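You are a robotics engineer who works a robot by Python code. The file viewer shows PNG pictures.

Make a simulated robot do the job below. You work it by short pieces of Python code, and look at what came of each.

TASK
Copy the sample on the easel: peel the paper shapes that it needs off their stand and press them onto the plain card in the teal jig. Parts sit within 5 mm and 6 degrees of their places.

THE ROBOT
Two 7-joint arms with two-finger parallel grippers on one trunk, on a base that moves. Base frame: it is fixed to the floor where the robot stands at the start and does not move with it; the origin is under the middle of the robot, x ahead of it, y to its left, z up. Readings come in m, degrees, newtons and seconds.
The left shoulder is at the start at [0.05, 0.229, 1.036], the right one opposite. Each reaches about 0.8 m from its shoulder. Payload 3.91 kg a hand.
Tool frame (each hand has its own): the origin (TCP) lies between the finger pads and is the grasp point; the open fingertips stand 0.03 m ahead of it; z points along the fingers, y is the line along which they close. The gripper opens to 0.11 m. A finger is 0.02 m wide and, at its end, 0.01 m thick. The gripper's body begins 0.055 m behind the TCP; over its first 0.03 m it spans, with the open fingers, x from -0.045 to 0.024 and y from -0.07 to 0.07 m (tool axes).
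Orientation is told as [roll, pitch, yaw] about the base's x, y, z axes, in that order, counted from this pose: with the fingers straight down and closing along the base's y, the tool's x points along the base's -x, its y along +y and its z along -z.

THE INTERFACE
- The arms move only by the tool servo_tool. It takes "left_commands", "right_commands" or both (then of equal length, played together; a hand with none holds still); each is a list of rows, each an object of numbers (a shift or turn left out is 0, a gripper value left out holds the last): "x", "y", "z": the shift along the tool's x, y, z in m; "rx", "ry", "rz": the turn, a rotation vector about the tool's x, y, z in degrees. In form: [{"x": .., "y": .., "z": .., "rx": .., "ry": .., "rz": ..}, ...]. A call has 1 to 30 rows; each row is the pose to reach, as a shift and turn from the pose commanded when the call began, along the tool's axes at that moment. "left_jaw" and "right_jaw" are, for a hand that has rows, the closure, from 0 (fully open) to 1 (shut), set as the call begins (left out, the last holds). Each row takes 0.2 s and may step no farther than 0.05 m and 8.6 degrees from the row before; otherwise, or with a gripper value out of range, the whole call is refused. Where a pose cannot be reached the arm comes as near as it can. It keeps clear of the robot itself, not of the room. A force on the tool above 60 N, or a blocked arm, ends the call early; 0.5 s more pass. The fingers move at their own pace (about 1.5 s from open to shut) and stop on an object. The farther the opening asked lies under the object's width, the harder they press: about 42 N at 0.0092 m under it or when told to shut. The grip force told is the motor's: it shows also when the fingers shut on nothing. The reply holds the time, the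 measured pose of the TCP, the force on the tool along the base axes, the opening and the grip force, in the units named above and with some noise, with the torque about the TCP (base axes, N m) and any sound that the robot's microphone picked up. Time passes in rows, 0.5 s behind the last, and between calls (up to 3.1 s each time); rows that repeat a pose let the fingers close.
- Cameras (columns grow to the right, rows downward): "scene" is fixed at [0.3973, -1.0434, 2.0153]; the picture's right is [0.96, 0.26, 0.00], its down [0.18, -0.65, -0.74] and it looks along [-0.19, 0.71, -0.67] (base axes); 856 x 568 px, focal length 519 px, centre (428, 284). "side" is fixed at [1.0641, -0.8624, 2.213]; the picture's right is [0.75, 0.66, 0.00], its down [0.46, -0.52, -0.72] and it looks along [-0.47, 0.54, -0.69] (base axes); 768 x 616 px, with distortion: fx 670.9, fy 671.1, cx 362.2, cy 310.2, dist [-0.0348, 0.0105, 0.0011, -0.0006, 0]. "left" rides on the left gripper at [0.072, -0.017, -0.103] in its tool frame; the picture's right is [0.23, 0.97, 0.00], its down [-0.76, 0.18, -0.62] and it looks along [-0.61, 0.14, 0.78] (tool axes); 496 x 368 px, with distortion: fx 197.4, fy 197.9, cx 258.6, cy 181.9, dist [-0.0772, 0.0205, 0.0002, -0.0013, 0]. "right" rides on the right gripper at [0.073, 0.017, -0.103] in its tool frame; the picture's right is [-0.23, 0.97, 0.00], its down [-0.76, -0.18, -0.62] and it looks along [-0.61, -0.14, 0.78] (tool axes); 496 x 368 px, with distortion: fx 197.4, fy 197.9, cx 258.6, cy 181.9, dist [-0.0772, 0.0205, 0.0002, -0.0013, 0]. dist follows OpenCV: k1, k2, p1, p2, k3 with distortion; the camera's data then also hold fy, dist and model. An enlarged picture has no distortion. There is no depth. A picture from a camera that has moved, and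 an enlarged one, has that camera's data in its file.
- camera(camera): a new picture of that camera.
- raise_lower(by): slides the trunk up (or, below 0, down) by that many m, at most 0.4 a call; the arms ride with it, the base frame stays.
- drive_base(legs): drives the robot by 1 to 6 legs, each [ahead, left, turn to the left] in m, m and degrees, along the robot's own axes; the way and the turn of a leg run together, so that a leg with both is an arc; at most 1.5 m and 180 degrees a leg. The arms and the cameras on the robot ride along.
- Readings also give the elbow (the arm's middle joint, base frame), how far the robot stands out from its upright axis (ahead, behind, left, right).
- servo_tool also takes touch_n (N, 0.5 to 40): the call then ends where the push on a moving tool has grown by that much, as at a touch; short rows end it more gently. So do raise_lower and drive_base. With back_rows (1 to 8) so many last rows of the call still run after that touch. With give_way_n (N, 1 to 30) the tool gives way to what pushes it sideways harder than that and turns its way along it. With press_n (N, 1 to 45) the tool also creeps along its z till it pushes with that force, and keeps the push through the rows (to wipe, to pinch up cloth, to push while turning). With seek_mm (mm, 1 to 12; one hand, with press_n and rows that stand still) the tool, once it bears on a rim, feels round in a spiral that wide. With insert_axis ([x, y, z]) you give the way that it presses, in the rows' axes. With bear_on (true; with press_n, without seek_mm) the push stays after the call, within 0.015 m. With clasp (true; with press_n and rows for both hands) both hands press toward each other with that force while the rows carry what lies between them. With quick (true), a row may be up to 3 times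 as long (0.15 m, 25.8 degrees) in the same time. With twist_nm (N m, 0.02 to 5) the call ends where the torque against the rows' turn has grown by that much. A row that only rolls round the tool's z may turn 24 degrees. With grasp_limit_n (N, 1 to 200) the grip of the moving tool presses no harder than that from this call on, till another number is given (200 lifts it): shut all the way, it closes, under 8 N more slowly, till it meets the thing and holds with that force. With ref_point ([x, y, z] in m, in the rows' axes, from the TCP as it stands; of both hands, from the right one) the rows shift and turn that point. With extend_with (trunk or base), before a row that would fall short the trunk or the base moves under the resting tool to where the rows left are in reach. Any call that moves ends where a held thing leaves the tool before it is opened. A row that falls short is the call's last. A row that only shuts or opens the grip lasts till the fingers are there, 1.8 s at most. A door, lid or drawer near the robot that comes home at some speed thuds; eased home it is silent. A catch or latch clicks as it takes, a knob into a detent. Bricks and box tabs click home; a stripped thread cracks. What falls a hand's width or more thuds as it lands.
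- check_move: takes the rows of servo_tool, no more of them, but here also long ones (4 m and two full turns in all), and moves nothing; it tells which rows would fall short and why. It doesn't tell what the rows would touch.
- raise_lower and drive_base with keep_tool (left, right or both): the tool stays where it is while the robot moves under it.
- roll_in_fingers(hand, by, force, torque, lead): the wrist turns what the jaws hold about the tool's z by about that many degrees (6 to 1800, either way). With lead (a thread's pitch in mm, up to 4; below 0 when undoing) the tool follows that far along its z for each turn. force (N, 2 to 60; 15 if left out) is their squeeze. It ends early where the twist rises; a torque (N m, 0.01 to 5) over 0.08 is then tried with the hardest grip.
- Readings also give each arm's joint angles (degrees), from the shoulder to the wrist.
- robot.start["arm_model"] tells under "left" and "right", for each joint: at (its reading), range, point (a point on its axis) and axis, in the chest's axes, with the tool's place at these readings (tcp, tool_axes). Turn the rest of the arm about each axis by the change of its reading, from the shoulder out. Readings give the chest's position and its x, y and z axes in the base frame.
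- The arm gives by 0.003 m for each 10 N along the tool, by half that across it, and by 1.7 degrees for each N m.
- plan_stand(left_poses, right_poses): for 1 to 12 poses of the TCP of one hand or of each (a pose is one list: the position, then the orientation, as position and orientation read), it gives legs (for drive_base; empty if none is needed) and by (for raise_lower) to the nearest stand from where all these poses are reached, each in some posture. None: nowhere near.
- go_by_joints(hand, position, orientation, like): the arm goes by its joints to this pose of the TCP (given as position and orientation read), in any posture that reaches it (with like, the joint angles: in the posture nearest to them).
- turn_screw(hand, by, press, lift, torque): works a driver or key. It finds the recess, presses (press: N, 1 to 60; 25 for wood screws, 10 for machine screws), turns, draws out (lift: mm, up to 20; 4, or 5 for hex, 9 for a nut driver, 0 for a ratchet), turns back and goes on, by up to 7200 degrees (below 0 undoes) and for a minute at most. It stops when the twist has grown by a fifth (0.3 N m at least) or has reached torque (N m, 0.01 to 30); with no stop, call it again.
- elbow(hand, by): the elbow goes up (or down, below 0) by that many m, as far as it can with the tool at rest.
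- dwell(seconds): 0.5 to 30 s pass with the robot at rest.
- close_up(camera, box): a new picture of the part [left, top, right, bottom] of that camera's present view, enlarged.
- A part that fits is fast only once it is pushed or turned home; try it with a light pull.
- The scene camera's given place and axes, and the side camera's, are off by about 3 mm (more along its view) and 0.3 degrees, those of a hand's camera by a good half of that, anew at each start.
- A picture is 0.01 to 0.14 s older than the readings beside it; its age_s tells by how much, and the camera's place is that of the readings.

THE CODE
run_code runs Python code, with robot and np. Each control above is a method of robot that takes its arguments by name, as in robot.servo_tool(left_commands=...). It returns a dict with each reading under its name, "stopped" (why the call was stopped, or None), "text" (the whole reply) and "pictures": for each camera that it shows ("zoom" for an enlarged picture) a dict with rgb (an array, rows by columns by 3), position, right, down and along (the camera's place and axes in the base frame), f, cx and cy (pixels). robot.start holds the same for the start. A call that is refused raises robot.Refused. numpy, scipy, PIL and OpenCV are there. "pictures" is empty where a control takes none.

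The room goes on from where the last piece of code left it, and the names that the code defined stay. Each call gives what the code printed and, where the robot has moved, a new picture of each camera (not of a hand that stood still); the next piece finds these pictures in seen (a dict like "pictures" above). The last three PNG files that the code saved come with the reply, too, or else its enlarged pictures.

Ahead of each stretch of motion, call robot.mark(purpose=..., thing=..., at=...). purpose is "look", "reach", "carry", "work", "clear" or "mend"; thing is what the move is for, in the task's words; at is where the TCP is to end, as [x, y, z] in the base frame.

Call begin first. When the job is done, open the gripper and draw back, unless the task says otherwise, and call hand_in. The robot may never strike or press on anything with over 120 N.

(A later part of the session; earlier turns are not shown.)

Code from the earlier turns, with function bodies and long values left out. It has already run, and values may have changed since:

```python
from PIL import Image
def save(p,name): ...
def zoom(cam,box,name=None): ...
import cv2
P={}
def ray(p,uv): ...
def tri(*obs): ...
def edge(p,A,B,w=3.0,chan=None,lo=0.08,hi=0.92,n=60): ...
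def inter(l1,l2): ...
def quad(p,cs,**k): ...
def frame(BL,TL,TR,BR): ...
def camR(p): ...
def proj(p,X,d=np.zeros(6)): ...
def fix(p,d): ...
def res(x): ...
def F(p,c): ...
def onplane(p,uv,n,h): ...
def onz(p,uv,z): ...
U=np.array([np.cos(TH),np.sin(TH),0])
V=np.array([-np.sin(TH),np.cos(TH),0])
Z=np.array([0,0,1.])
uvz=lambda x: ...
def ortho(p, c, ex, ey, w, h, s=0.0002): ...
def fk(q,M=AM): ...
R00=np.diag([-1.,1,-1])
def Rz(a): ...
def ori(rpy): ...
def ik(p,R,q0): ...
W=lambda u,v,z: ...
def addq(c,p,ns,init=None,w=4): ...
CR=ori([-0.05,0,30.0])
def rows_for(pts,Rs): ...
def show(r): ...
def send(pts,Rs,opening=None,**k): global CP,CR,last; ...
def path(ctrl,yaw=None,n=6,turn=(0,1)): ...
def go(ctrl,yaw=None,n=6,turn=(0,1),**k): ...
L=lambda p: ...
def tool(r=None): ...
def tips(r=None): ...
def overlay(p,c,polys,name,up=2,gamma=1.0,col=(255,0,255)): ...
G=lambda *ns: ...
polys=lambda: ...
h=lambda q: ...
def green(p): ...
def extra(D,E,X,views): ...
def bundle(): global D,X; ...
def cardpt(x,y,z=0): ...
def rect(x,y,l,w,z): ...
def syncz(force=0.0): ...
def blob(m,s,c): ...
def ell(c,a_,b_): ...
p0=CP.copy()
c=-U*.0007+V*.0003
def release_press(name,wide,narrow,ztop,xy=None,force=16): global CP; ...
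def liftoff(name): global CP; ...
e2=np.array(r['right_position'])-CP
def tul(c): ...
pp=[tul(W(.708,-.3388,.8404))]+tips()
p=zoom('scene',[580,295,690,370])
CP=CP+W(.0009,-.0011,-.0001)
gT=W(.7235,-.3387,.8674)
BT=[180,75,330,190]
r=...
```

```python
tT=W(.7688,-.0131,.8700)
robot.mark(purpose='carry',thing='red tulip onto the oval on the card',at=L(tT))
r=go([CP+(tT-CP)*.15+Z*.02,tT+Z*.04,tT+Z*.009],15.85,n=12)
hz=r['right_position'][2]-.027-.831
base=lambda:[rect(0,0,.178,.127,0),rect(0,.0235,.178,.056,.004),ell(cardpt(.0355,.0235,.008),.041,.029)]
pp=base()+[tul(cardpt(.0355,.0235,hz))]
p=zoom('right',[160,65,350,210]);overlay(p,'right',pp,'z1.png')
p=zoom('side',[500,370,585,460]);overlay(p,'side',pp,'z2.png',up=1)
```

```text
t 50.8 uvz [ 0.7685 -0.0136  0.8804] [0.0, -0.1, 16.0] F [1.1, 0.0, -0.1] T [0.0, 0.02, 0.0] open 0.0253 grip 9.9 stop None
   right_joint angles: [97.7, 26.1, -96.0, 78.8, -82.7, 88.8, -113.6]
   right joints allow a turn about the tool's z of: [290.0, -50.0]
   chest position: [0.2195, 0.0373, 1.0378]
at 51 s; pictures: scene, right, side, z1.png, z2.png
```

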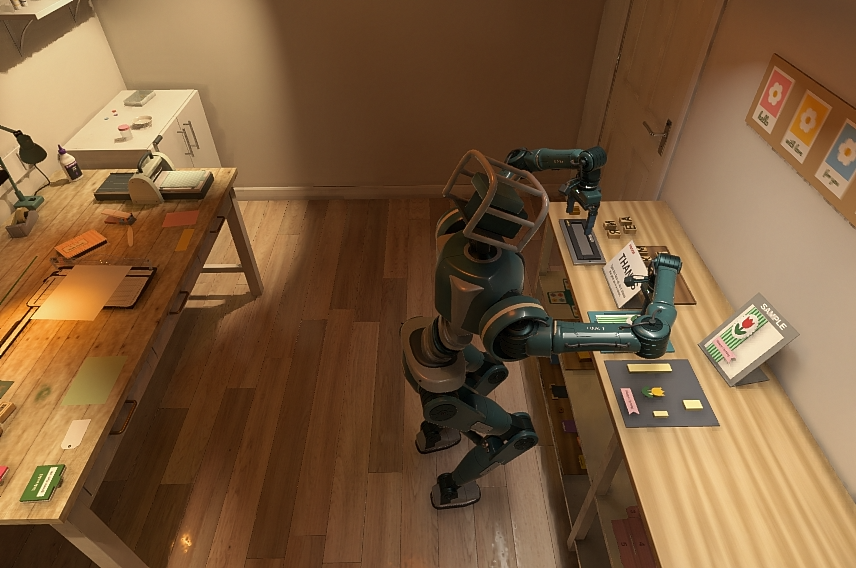

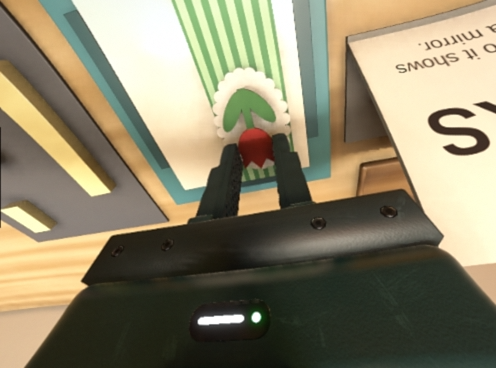

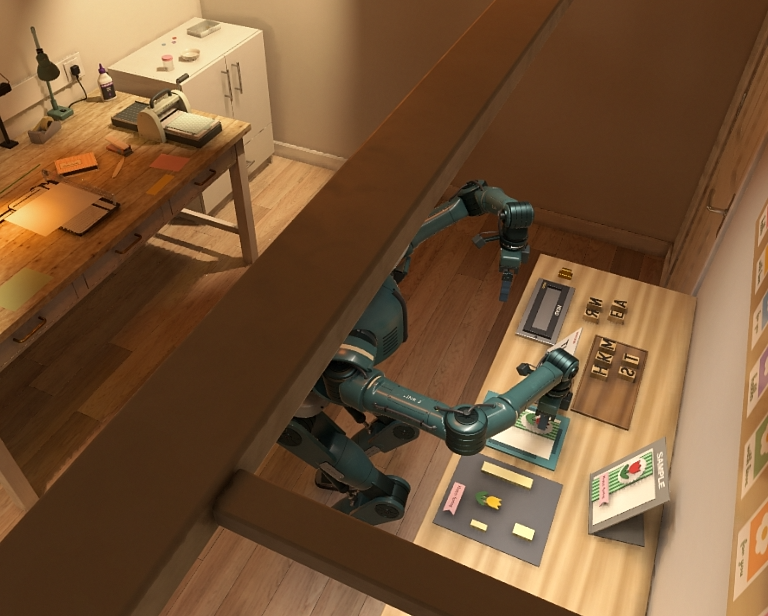

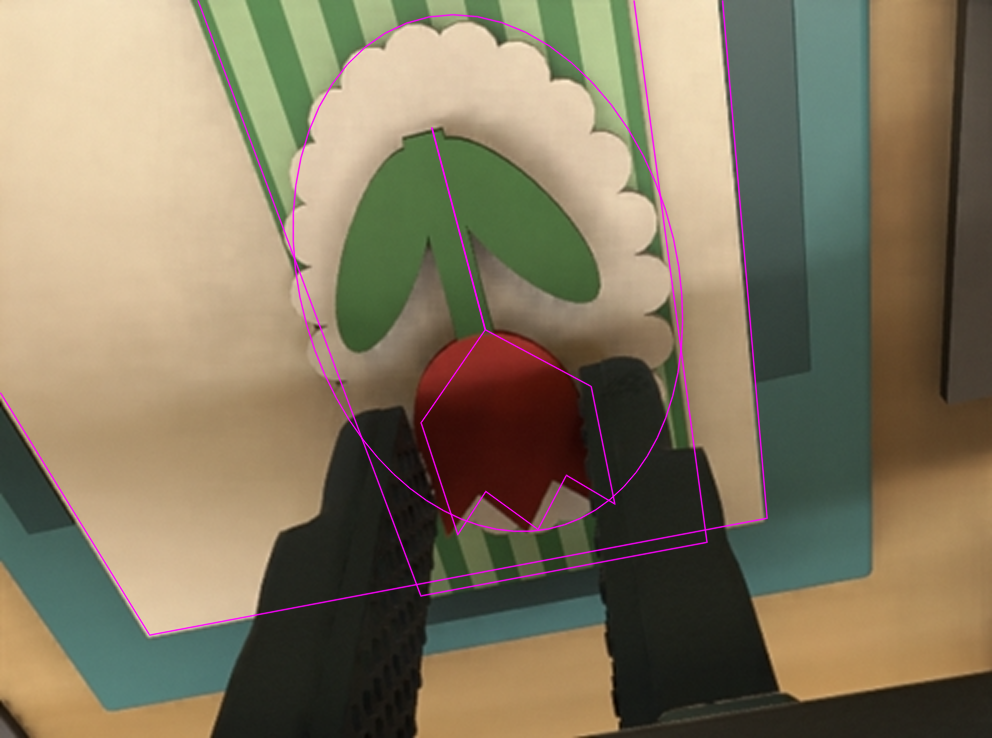

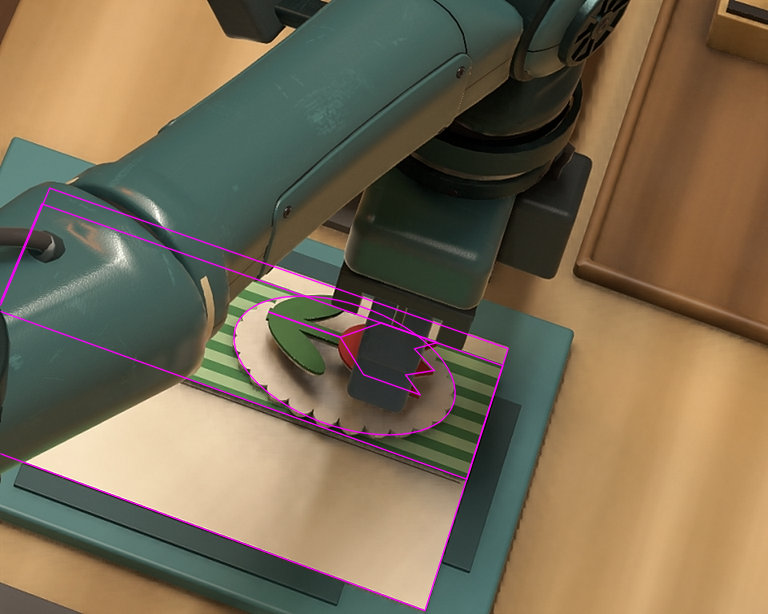

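```python
CP[2]+=.0008
p0=CP.copy();c=U*.0002+V*.0004
r=send([p0+c-Z*d for d in(.004,.0072,.0088,.0099,.0108,.0116,.0122)],[CR]*7,touch_n=4)
pp=base()+[tul(cardpt(.0355,.0235,.012))]
p=zoom('right',[160,65,350,210]);overlay(p,'right',pp,'z1.png')
p=zoom('side',[510,395,575,455]);overlay(p,'side',pp,'z2.png',up=1)
```

```text
t 52.8 uvz [ 0.7697 -0.0133  0.8693] [0.1, -0.1, 16.0] F [-0.1, 0.4, 1.3] T [0.0, 0.02, -0.01] open 0.0253 grip 10.1 stop stopped in row 7 (right hand): the force on the tool changed by as much as was asked; the commanded pose now lies on the row's line, as far along as the tool got
   right_joint angles: [96.7, 26.0, -96.4, 78.8, -83.4, 87.8, -113.4]
   right joints allow a turn about the tool's z of: [290.0, -50.0]
   chest position: [0.2195, 0.0373, 1.0378]
   stopped in row 7 (right hand): the force on the tool changed by as much as was asked; the commanded pose now lies on the row's line, as far along as the tool got
at 53 s; pictures: scene, right, side, z1.png, z2.png
```

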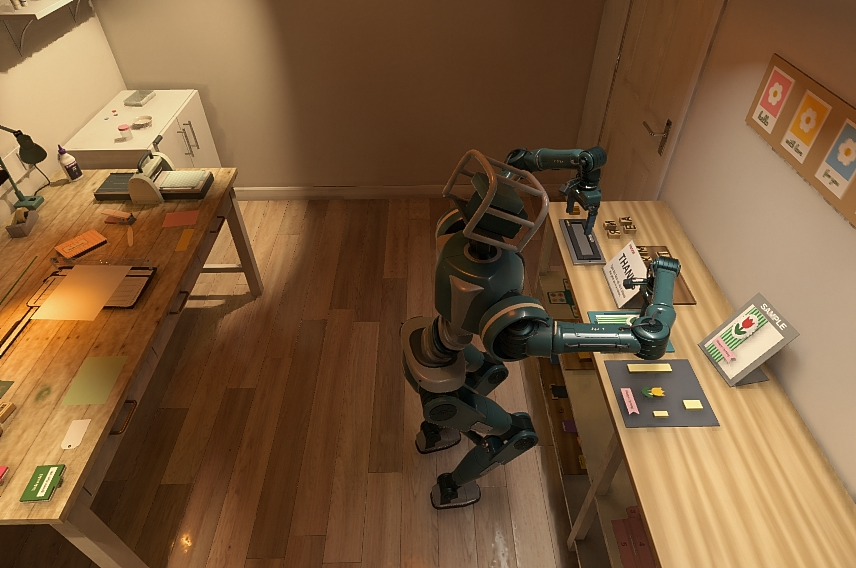

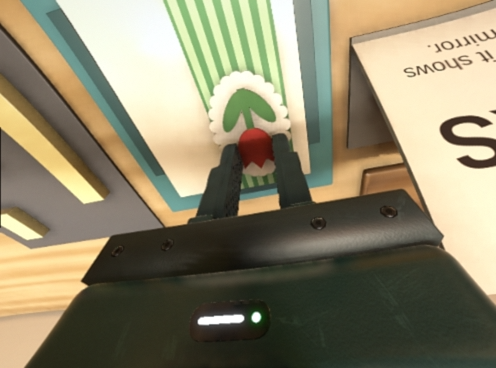

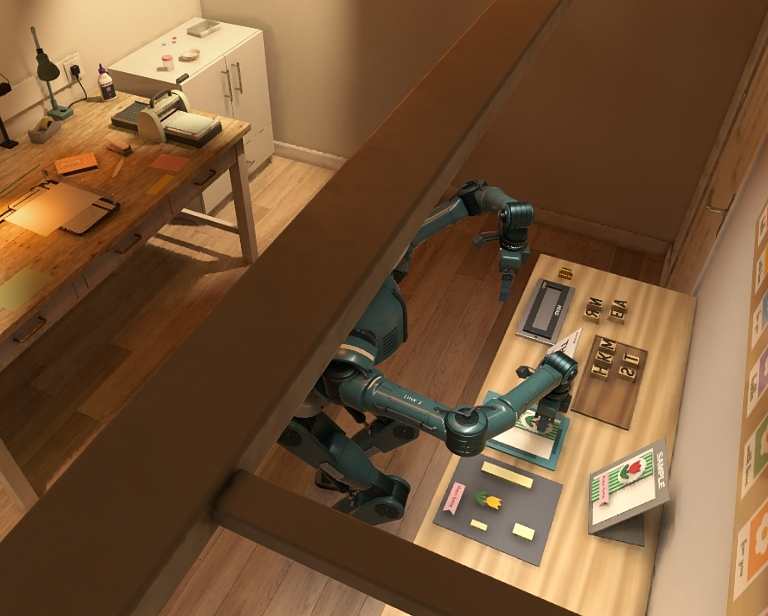

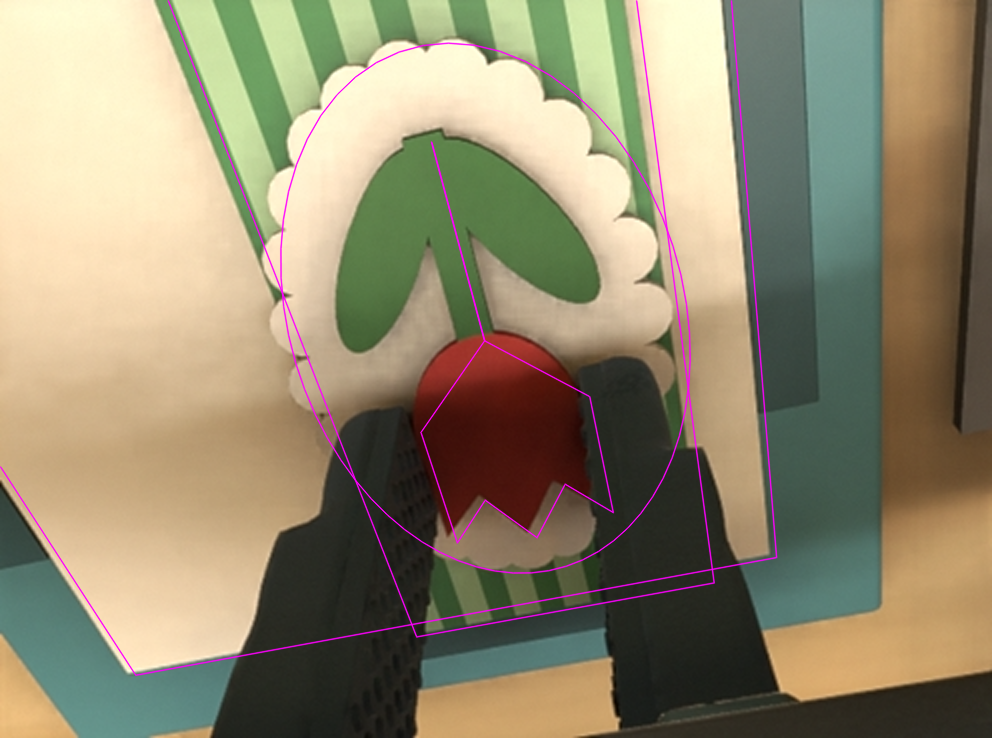

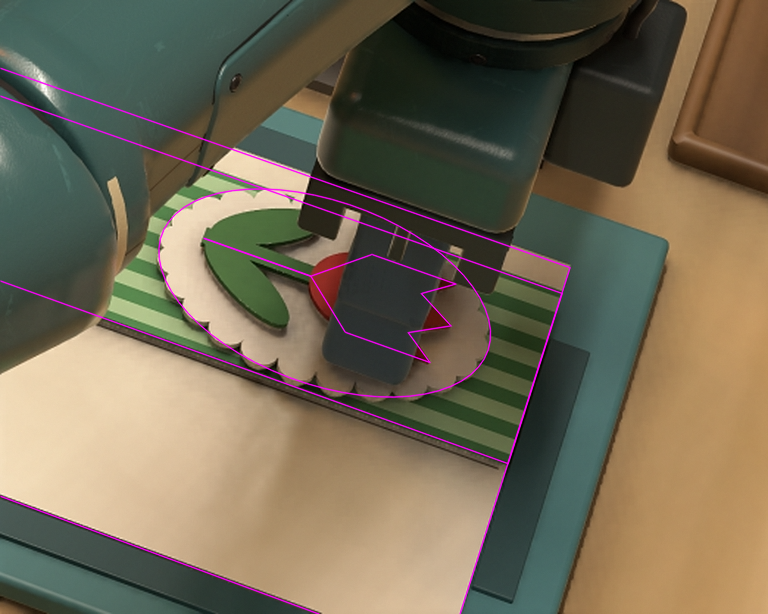

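```python
CP[2]=.8692
release_press('red tulip',.035,0.0,.843,xy=W(.7575,-.0130,0))
p=zoom('side',[510,395,575,455]);overlay(p,'side',pp,'z2.png',up=1)
```

```text
t 54.5 uvz [ 0.7698 -0.0123  0.8823] [0.1, -0.1, 16.0] F [0.4, -0.6, 0.0] T [0.01, 0.04, 0.0] open 0.0352 grip 0.0 stop None
   right_joint angles: [97.7, 25.9, -95.8, 78.5, -82.7, 89.0, -113.7]
   right joints allow a turn about the tool's z of: [290.0, -50.0]
   chest position: [0.2195, 0.0373, 1.0378]
t 55.8 uvz [ 0.7569 -0.0122  0.8737] [0.1, -0.2, 15.9] F [0.8, -0.9, -0.4] T [0.01, 0.0, 0.01] open 0.017 grip 0.1 stop None
   right_joint angles: [97.1, 27.0, -96.0, 82.0, -83.3, 88.0, -111.2]
   right joints allow a turn about the tool's z of: [300.0, -60.0]
   chest position: [0.2195, 0.0373, 1.0378]
t 57.8 uvz [ 0.758  -0.0127  0.8712] [0.2, -0.2, 15.8] F [-1.3, -2.3, 16.7] T [-0.13, 0.11, 0.03] open 0.0002 grip 3.9 stop None
   right_mean force: [0.08, -1.91, 13.46]
   right_joint angles: [96.8, 27.0, -96.0, 81.9, -83.7, 87.7, -111.2]
   right joints allow a turn about the tool's z of: [280.0, -60.0]
   chest position: [0.2171, 0.0365, 1.038]
at 58 s; pictures: scene, right, side, z2.png
```

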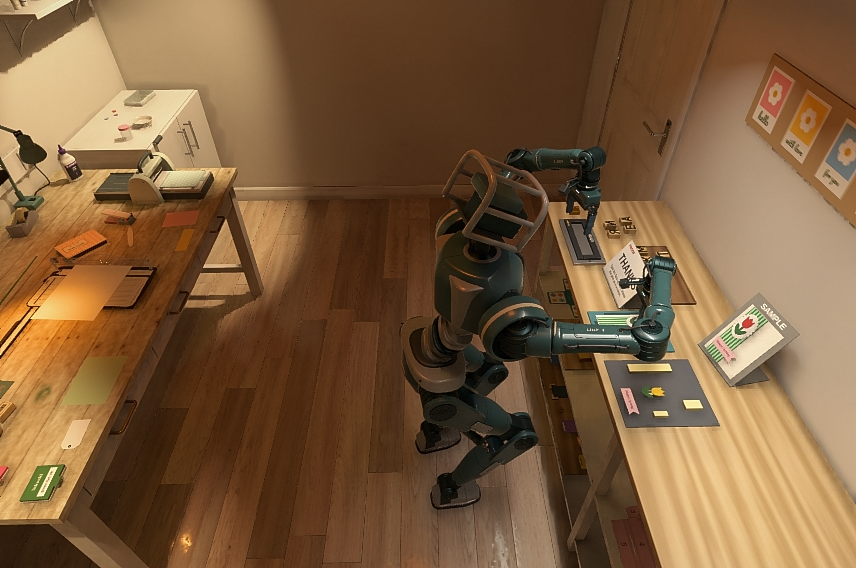

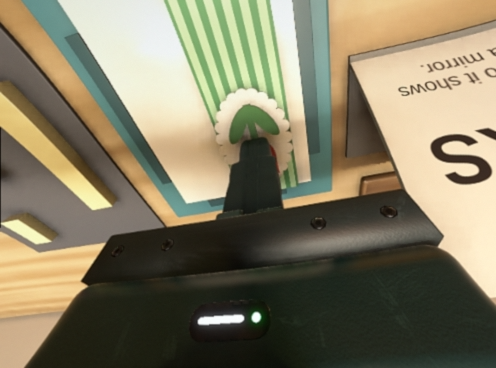

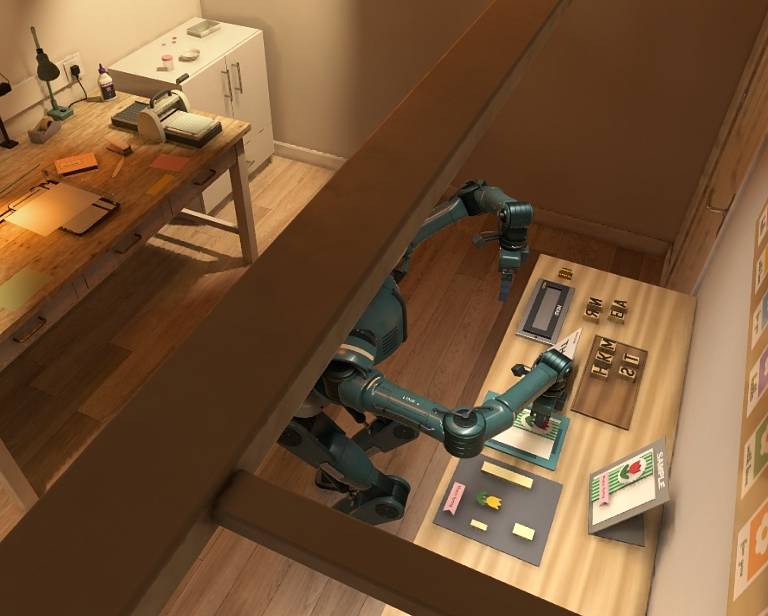

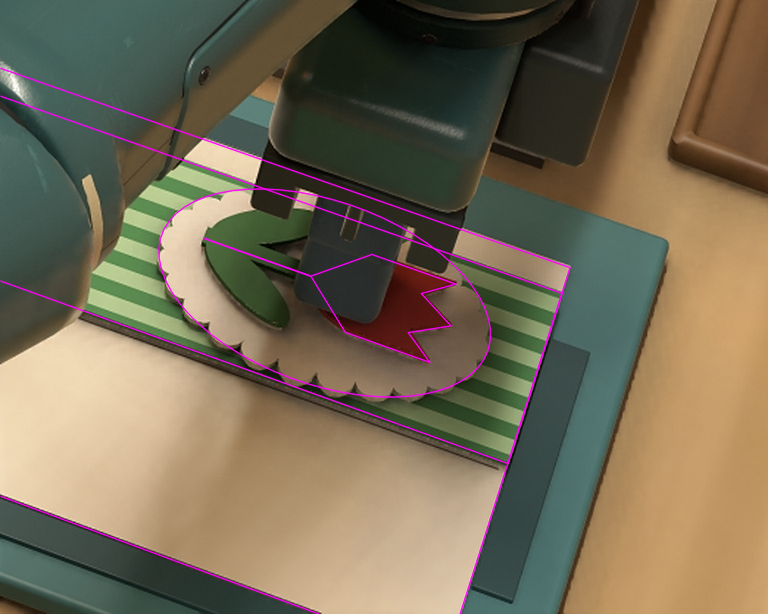

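```python
liftoff('red tulip')
g=W(.7690,-.0131,.8702)
robot.mark(purpose='work',thing='light pull to check that the tulip, oval and strip hold',at=L(g))
r=go([g+Z*.012,g+Z*.008],n=3,opening=.038)
print(uvz(np.array(r['right_position'])-CP))
p=zoom('right',[160,65,350,210]);overlay(p,'right',pp+tips(),'z1.png',up=1)
```

```text
t 58.6 uvz [ 0.7585 -0.0122  0.8816] [0.1, -0.1, 15.8] F [0.0, -0.6, 0.1] T [0.0, 0.0, 0.0] open 0.0002 grip 4.0 stop None
   right_joint angles: [97.7, 27.0, -95.4, 81.9, -83.0, 89.0, -111.3]
   right joints allow a turn about the tool's z of: [300.0, -60.0]
   chest position: [0.2187, 0.0348, 1.0379]
t 59.5 uvz [ 0.7702 -0.0126  0.878 ] [0.1, 0.0, 15.9] F [-0.1, -0.8, 0.1] T [-0.01, 0.03, -0.02] open 0.0381 grip 0.0 stop None
   right_joint angles: [97.1, 26.1, -95.6, 78.7, -83.3, 88.8, -113.6]
   right joints allow a turn about the tool's z of: [290.0, -50.0]
   chest position: [0.2189, 0.0348, 1.038]
[ 0.0012  0.0005 -0.0002]
at 60 s; pictures: scene, right, side, z1.png
```

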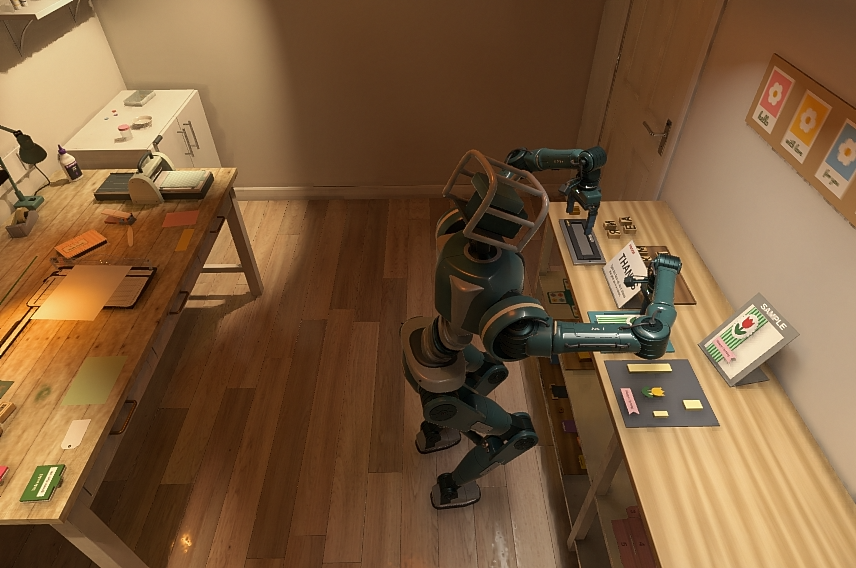

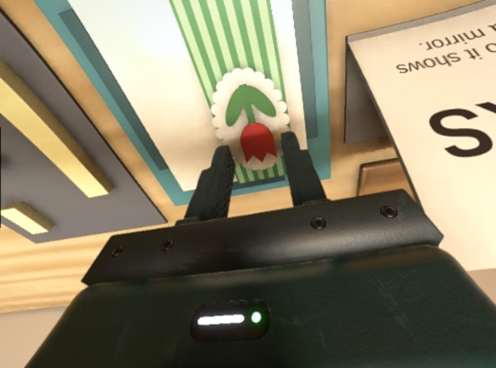

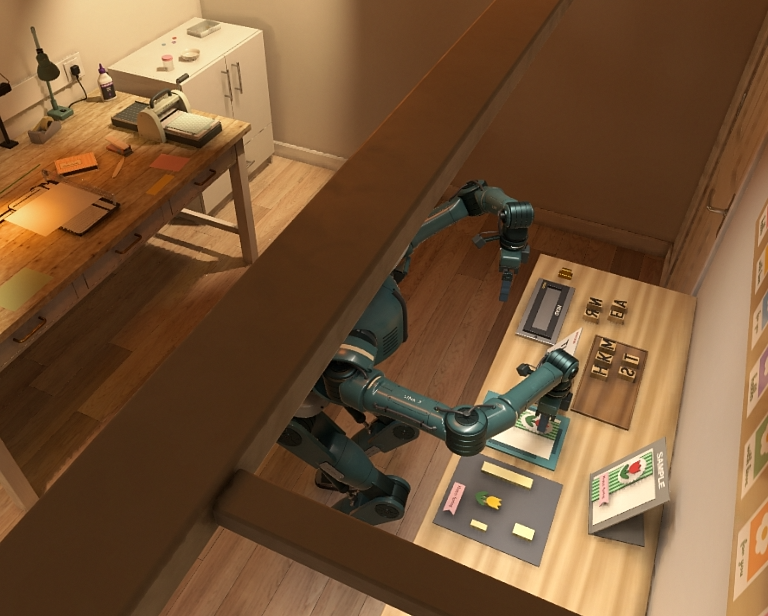

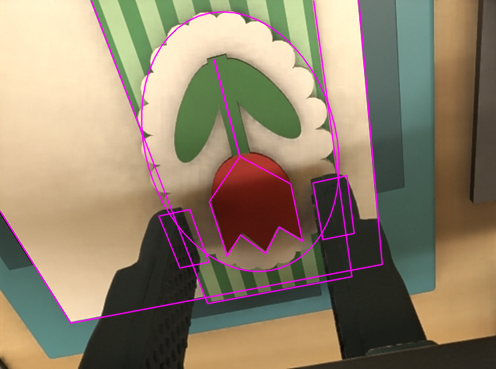

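```python
CP=CP+W(.001,.0002,0)
r=go([W(.7695,-.0131,.8703)],n=2)
r=send([CP],[CR],opening=0.0,grasp_limit_n=4)
BS=[510,395,575,455];BR_=[160,65,350,210]
A1=zoom('side',BS);A2=zoom('right',BR_)
p0=CP.copy()
r=send([p0+Z*.0009,p0+Z*.0018,p0+Z*.0018,p0+Z*.0018],[CR]*4)
B1=zoom('side',BS);B2=zoom('right',BR_)
def ana(A,B,name,up=1):
    g=lambda p:np.asarray(p['rgb']).astype(float).mean(2)
    im=np.stack([g(A),g(B),g(B)],2).astype(np.uint8)
    Image.fromarray(cv2.resize(im,None,fx=up,fy=up,interpolation=cv2.INTER_CUBIC)).save(name)
ana(A1,B1,'z1.png');ana(A2,B2,'z2.png',2)
```

```text
t 60.2 uvz [ 0.7682 -0.0123  0.8686] [0.1, 0.0, 15.8] F [-0.3, -0.4, -0.3] T [0.02, -0.04, 0.02] open 0.0381 grip 0.1 stop None
   right_joint angles: [96.4, 26.1, -95.9, 78.8, -83.8, 88.0, -113.4]
   right joints allow a turn about the tool's z of: [290.0, -50.0]
   chest position: [0.2189, 0.0348, 1.038]
t 61.4 uvz [ 0.7682 -0.0124  0.8687] [0.1, -0.1, 15.8] F [-0.7, 0.3, -0.4] T [-0.01, 0.03, -0.01] open 0.0258 grip 3.3 stop None
   right_mean force: [-0.1, 0.09, -0.2]
   right_joint angles: [96.4, 26.1, -95.9, 78.9, -83.8, 88.0, -113.4]
   right joints allow a turn about the tool's z of: [290.0, -50.0]
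   chest position: [0.2189, 0.0348, 1.038]
t 62.3 uvz [ 0.7696 -0.0139  0.8716] [0.1, -0.1, 15.8] F [0.1, 0.0, -0.1] T [-0.01, -0.03, 0.02] open 0.0258 grip 3.3 stop None
   right_mean force: [0.27, 0.12, -0.18]
   right_joint angles: [96.6, 26.1, -95.7, 78.9, -83.7, 88.3, -113.4]
   right joints allow a turn about the tool's z of: [290.0, -50.0]
   chest position: [0.2189, 0.0348, 1.038]
at 62 s; pictures: scene, right, side, z1.png, z2.png
```

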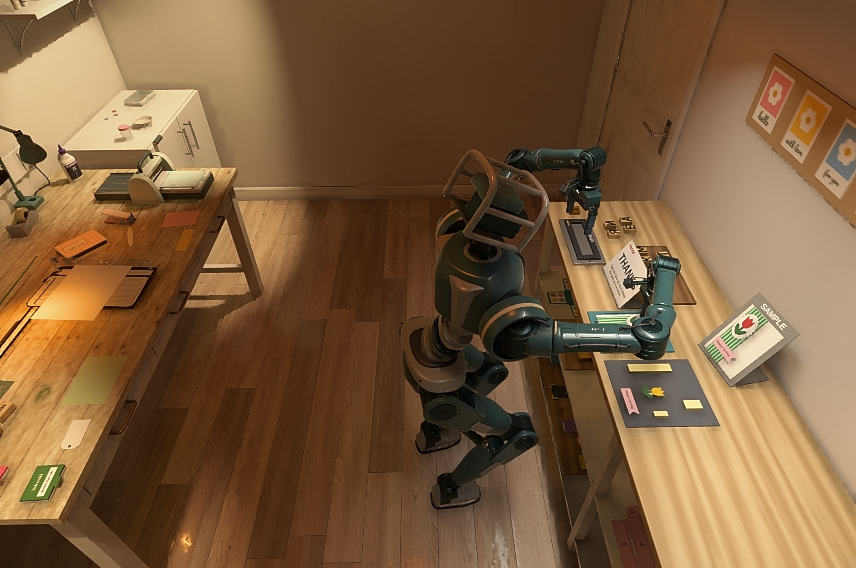

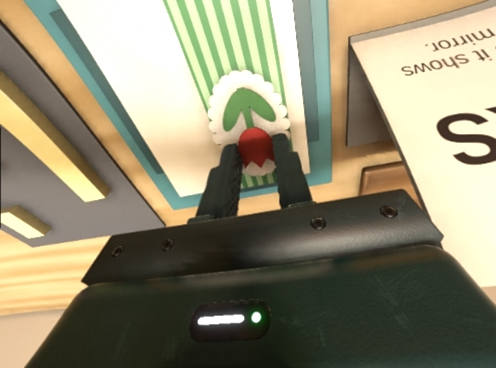

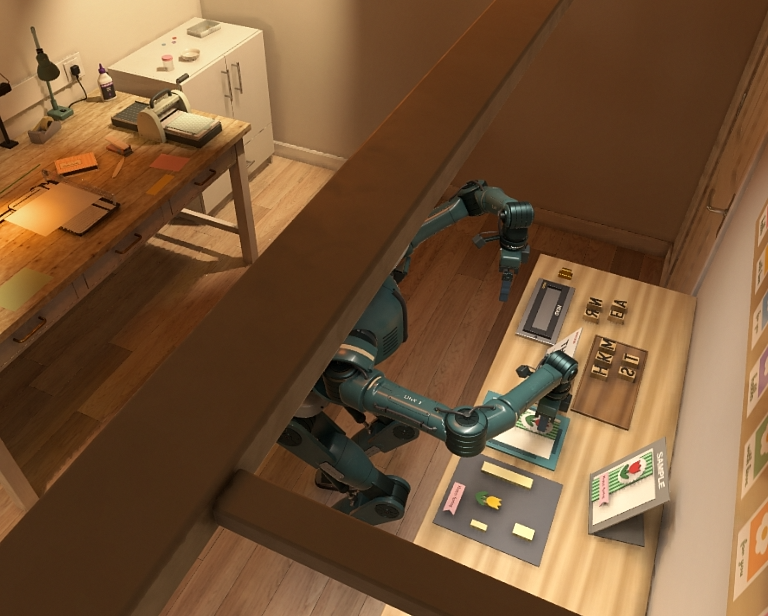

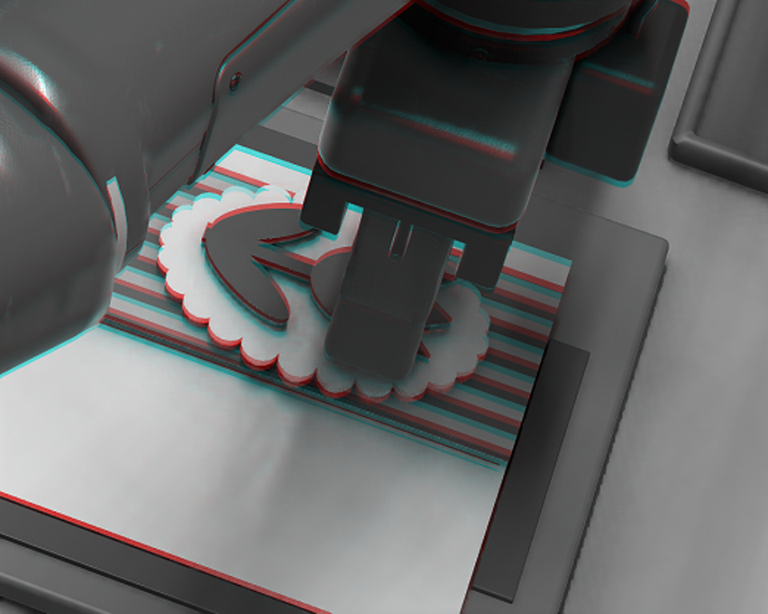

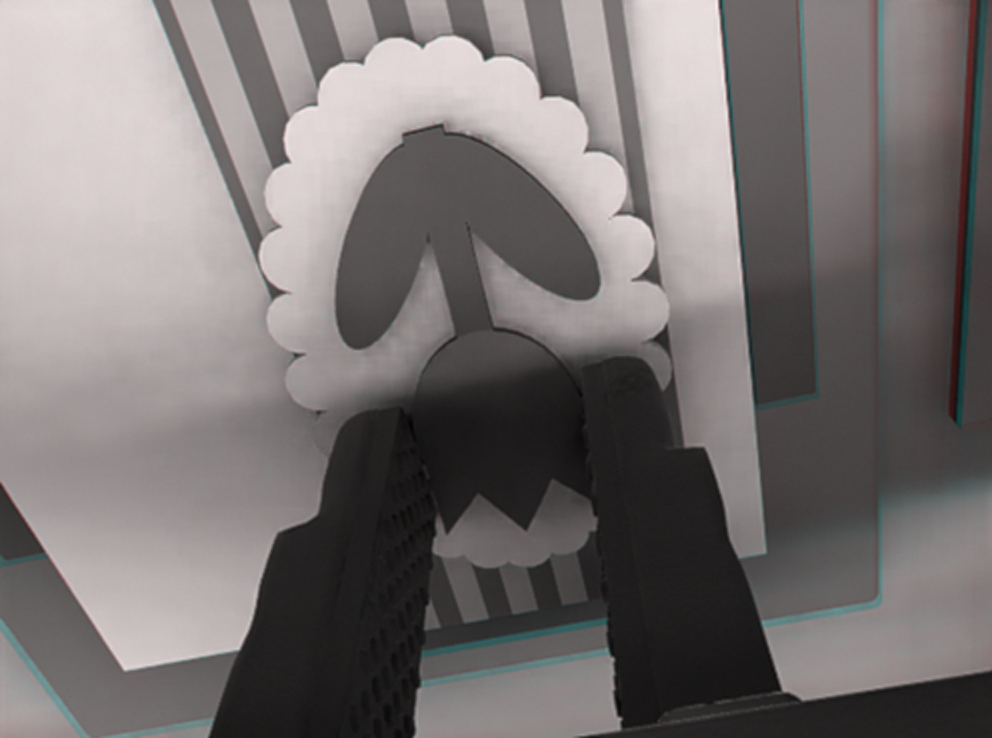

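```python
r=send([p0+Z*.0006,p0-Z*.0004],[CR]*2)
robot.mark(purpose='clear',thing='let go of the red tulip',at=L(CP+Z*.014))
p0=CP.copy()
r=send([p0,p0,p0+Z*.001,p0+Z*.006,p0+Z*.014],[CR]*5,opening=.040)
e1=np.array(r['right_position'])-CP
gB=W(.6360,-.3017,.8672)
robot.mark(purpose='reach',thing='pink Happy Spring banner on the stand',at=L(gB))
r=go([CP+(gB-CP)*.2+Z*.03,gB+Z*.05,gB+Z*.016],15.9-90,n=13,turn=(.12,.96))
e2=np.array(r['right_position'])-CP;print(uvz(e1),uvz(e2))
p=zoom('right',[150,50,370,220]);overlay(p,'right',[G('B1','B2','B3','B5','B4')]+tips(),'z1.png',gamma=.7)
p=zoom('scene',[580,295,690,370]);overlay(p,'scene',pp,'z2.png',up=1)
p=zoom('side',[462,380,582,476]);overlay(p,'side',pp,'z3.png',up=1)
```

```text
t 63.1 uvz [ 0.7689 -0.0122  0.8697] [0.1, -0.1, 15.8] F [-0.7, 0.2, 0.5] T [-0.01, 0.0, -0.03] open 0.0258 grip 2.9 stop None
   right_joint angles: [96.4, 26.2, -95.8, 79.0, -83.8, 88.0, -113.3]
   right joints allow a turn about the tool's z of: [290.0, -50.0]
   chest position: [0.2188, 0.0348, 1.0381]
t 64.8 uvz [ 0.7695 -0.013   0.8831] [0.1, -0.1, 15.8] F [0.4, 0.5, 0.4] T [-0.02, -0.02, 0.03] open 0.04 grip 0.1 stop None
   right_joint angles: [97.6, 26.1, -95.1, 78.8, -83.0, 89.5, -113.4]
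   right joints allow a turn about the tool's z of: [290.0, -50.0]
   chest position: [0.2189, 0.0348, 1.038]
Traceback (most recent call last):
  File "code32", line 8, in <module>
    r=go([CP+(gB-CP)*.2+Z*.03,gB+Z*.05,gB+Z*.016],15.9-90,n=13,turn=(.12,.96))
  File "code12", line 64, in go
    def go(ctrl,yaw=None,n=6,turn=(0,1),**k): return send(*path(ctrl,yaw,n,turn),**k)
                                                     ~~~~^^^^^^^^^^^^^^^^^^^^^^^^^^^^
  File "code12", line 51, in send
    r=robot.servo_tool(right_commands=rows_for(pts,Rs),**k);last=r;show(r)
Refused: row 4 steps farther than a row can; nothing moved
at 65 s; pictures: scene, right, side
```

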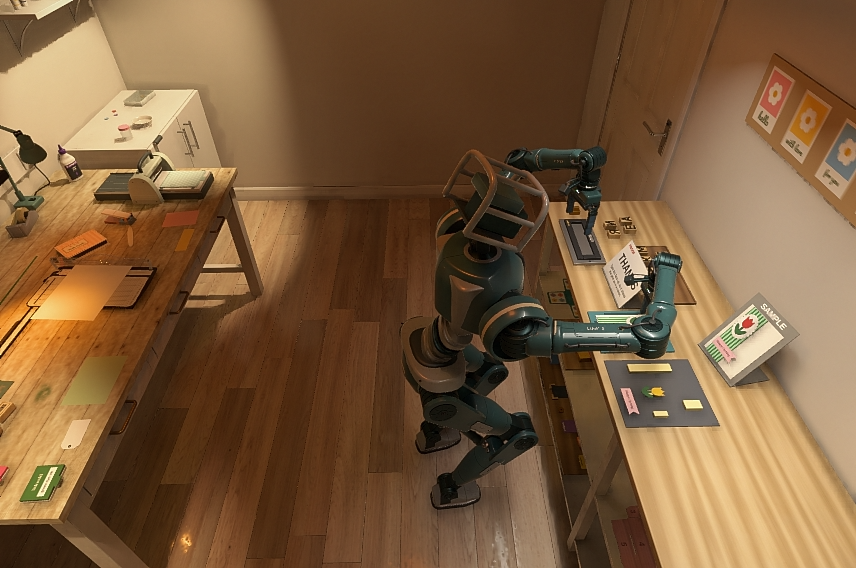

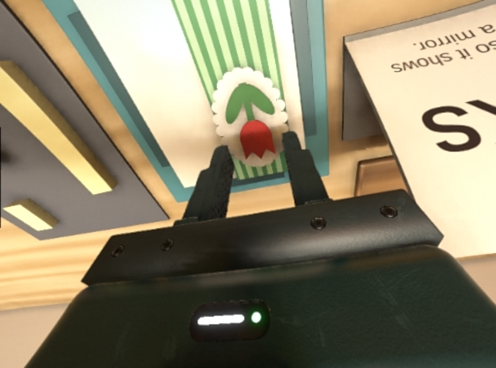

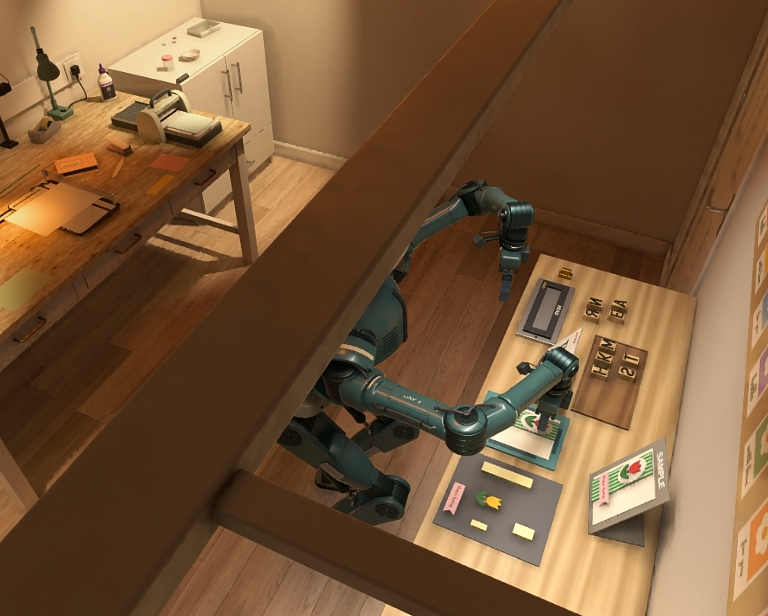

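```python
n=13
pts,_=path([CP+(gB-CP)*.2+Z*.03,gB+Z*.05,gB+Z*.016],n=n)
Rs=[Rz(15.85-89.95*np.clip((i/n-.12)/.86,0,1))@R00 for i in range(1,n+1)]
print(robot.check_move(right_commands=rows_for(pts,Rs))['text'])
r=send(pts,Rs)
e2=np.array(r['right_position'])-CP;print(uvz(e1),uvz(e2))
p=zoom('right',[150,50,370,220]);overlay(p,'right',[G('B1','B2','B3','B5','B4')]+tips(),'z1.png',gamma=.7)
p=zoom('scene',[580,295,690,370]);overlay(p,'scene',pp,'z2.png',up=1)
p=zoom('side',[462,380,582,476]);overlay(p,'side',pp,'z3.png',up=1)
```

```text
every row is in reach
t 67.8 uvz [ 0.6346 -0.3017  0.883 ] [0.1, 0.3, -74.0] F [0.2, -0.5, 0.7] T [0.01, -0.02, -0.02] open 0.04 grip 0.1 stop None
   right_joint angles: [102.6, 87.2, -95.6, 124.7, -85.4, 95.1, -38.3]
   right joints allow a turn about the tool's z of: [210.0, -130.0]
   chest position: [0.2189, 0.0348, 1.0375]
[-0.      0.0001 -0.0008] [-0.0014 -0.     -0.0002]
at 68 s; pictures: scene, right, side, z1.png, z2.png, z3.png
```

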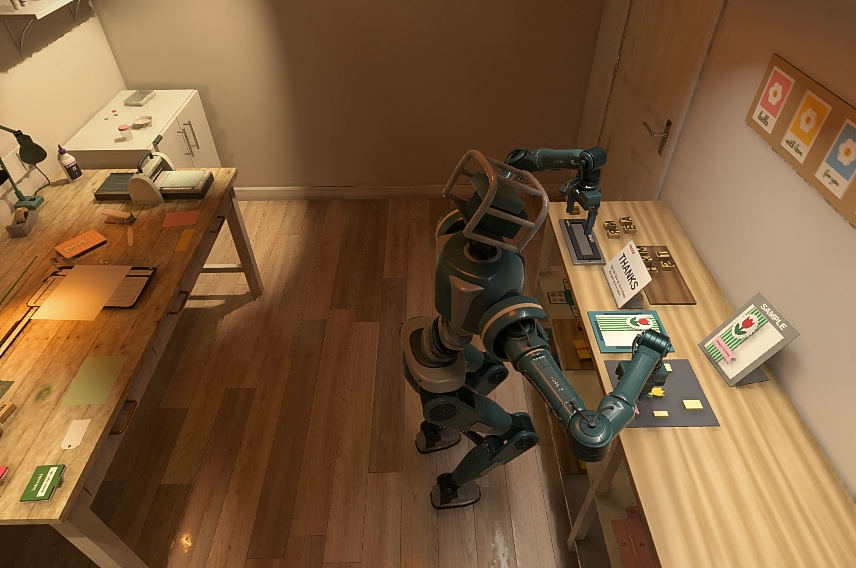

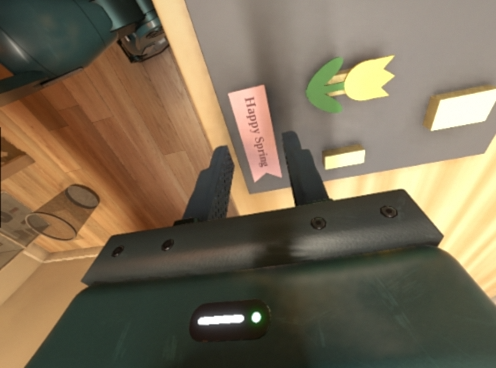

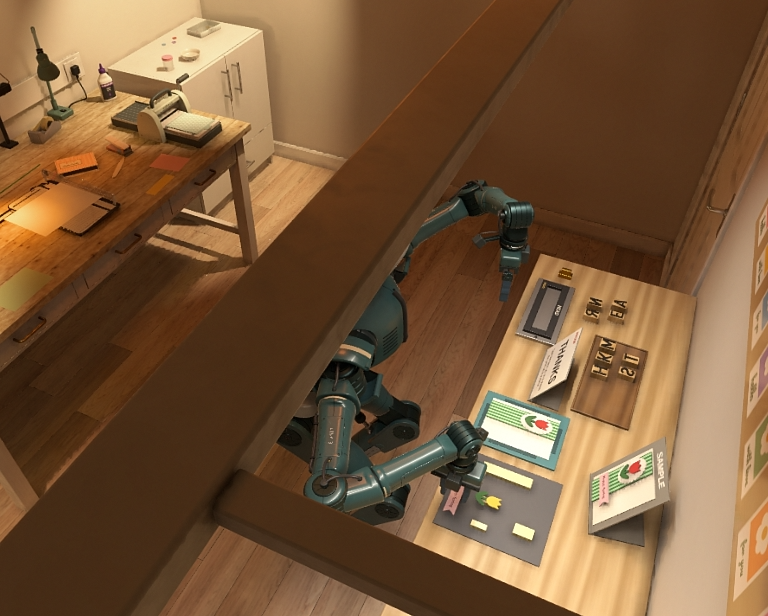

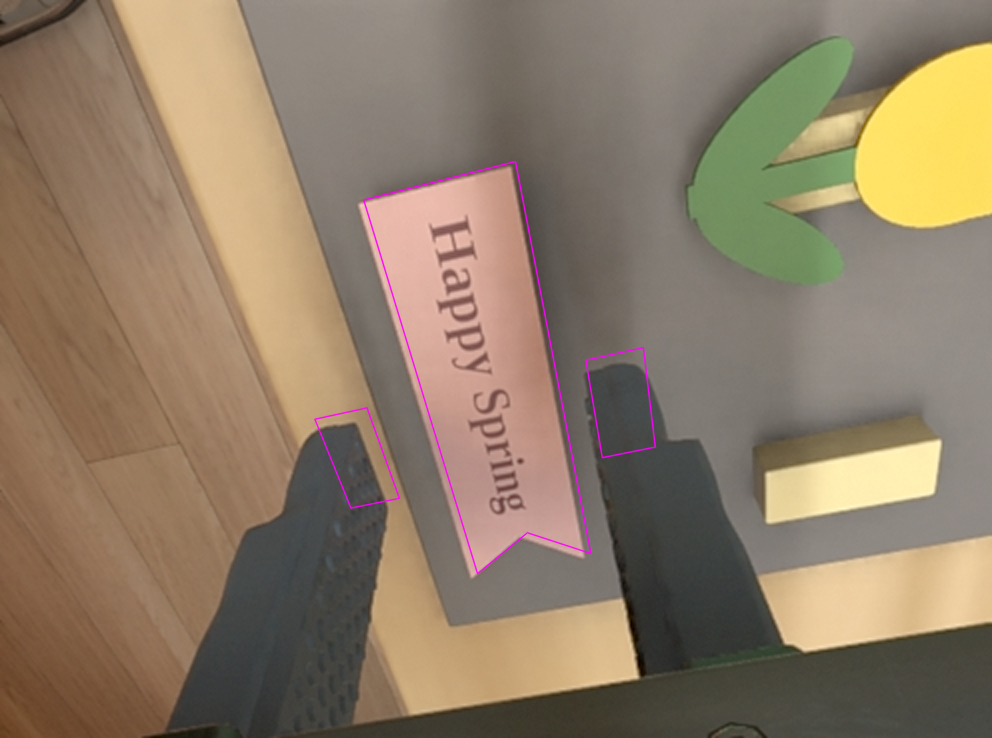

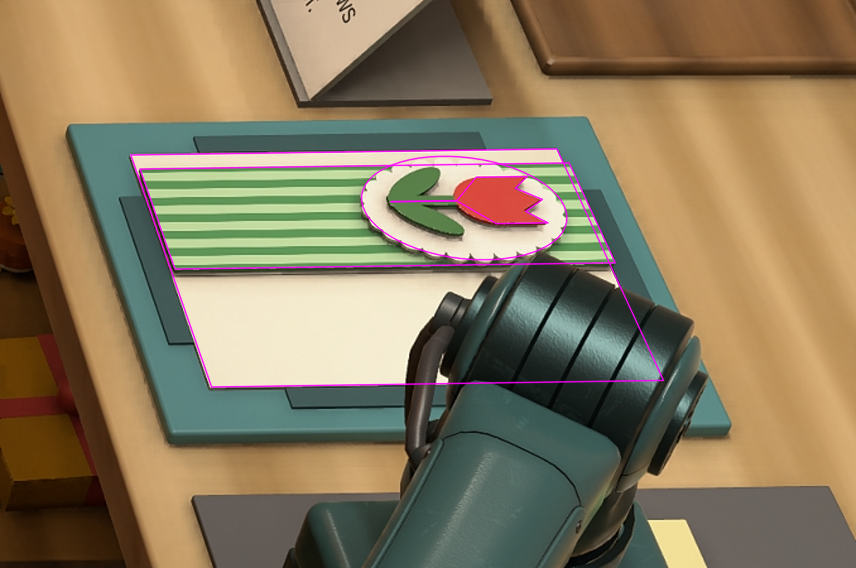

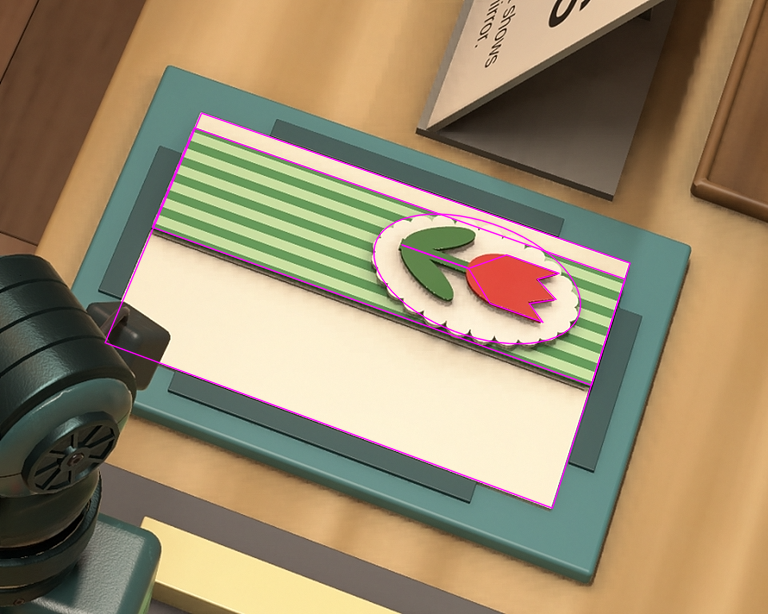

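```python
CP=CP+W(-.0007,0,-.0005)
r=go([W(.6360,-.3017,.8671)],n=3);ra=r
BT=[165,65,345,200]
r=send([CP],[CR],opening=0.0,grasp_limit_n=8);rg=r
P['h_ref']=zoom('right',BT)
assert .023<r['right_opening']<.029
robot.mark(purpose='work',thing='peel the pink banner off the stand',at=L(CP+Z*.018))
r=send([CP+Z*d for d in(.001,.0025,.005,.010,.018)],[CR]*5)
P['h_now']=zoom('right',BT)
Image.fromarray(np.hstack([P[k]['rgb'] for k in('h_ref','h_now')]).astype(np.uint8)).save('z1.png')
assert r['stopped'] is None and .023<r['right_opening']<.029
tB=W(.6697,-.0262,.8655)
robot.mark(purpose='carry',thing='pink banner onto the strip on the card',at=L(tB))
r=go([CP+(tB-CP)*.15+Z*.02,tB+Z*.042,tB+Z*.009],n=11)
hz=r['right_position'][2]-.0266-.831
def ban(z): return [cardpt(-.04825+x,.0104+y,z) for x,y in((-.013,.041),(.013,.041),(.013,-.041),(0,-.032),(-.013,-.041))]
pp=base()+[tul(cardpt(.0355,.0235,.012)),ban(hz)]
p=zoom('right',[130,40,400,225]);overlay(p,'right',pp,'z2.png')
p=zoom('left',[30,15,180,160]);overlay(p,'left',pp,'z3.png')
```

```text
t 68.7 uvz [ 0.6348 -0.3019  0.8668] [0.1, 0.2, -74.3] F [0.2, 0.2, -0.8] T [0.0, -0.02, -0.03] open 0.04 grip 0.1 stop None
   right_joint angles: [100.6, 87.3, -96.8, 125.0, -87.3, 92.7, -37.9]
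   right joints allow a turn about the tool's z of: [210.0, -130.0]
   chest position: [0.2189, 0.0348, 1.0375]
t 70.1 uvz [ 0.6351 -0.3019  0.8668] [0.2, 0.2, -74.3] F [0.0, 0.0, 0.2] T [0.06, -0.04, -0.02] open 0.0254 grip 6.5 stop None
   right_mean force: [0.14, -0.05, 0.04]
   right_joint angles: [100.6, 87.3, -96.7, 125.0, -87.4, 92.7, -37.9]
   right joints allow a turn about the tool's z of: [210.0, -130.0]
   chest position: [0.2188, 0.0348, 1.0375]
t 71.5 uvz [ 0.6359 -0.3016  0.8849] [0.2, 0.2, -74.3] F [-0.4, -0.2, -0.4] T [0.02, 0.01, -0.01] open 0.0254 grip 7.3 stop None
   right_joint angles: [102.1, 87.0, -94.5, 124.6, -85.1, 95.6, -37.8]
   right joints allow a turn about the tool's z of: [210.0, -130.0]
   chest position: [0.2188, 0.0348, 1.0375]
t 74.1 uvz [ 0.6695 -0.026   0.8747] [0.2, 0.2, -74.3] F [0.5, -0.3, 0.0] T [-0.01, 0.01, -0.01] open 0.0254 grip 6.9 stop None
   right_joint angles: [100.5, 34.0, -97.8, 105.2, -82.2, 85.7, -5.3]
   right joints allow a turn about the tool's z of: [180.0, -160.0]
   chest position: [0.2189, 0.0348, 1.038]
at 74 s; pictures: scene, right, side, z1.png, z2.png, z3.png
```

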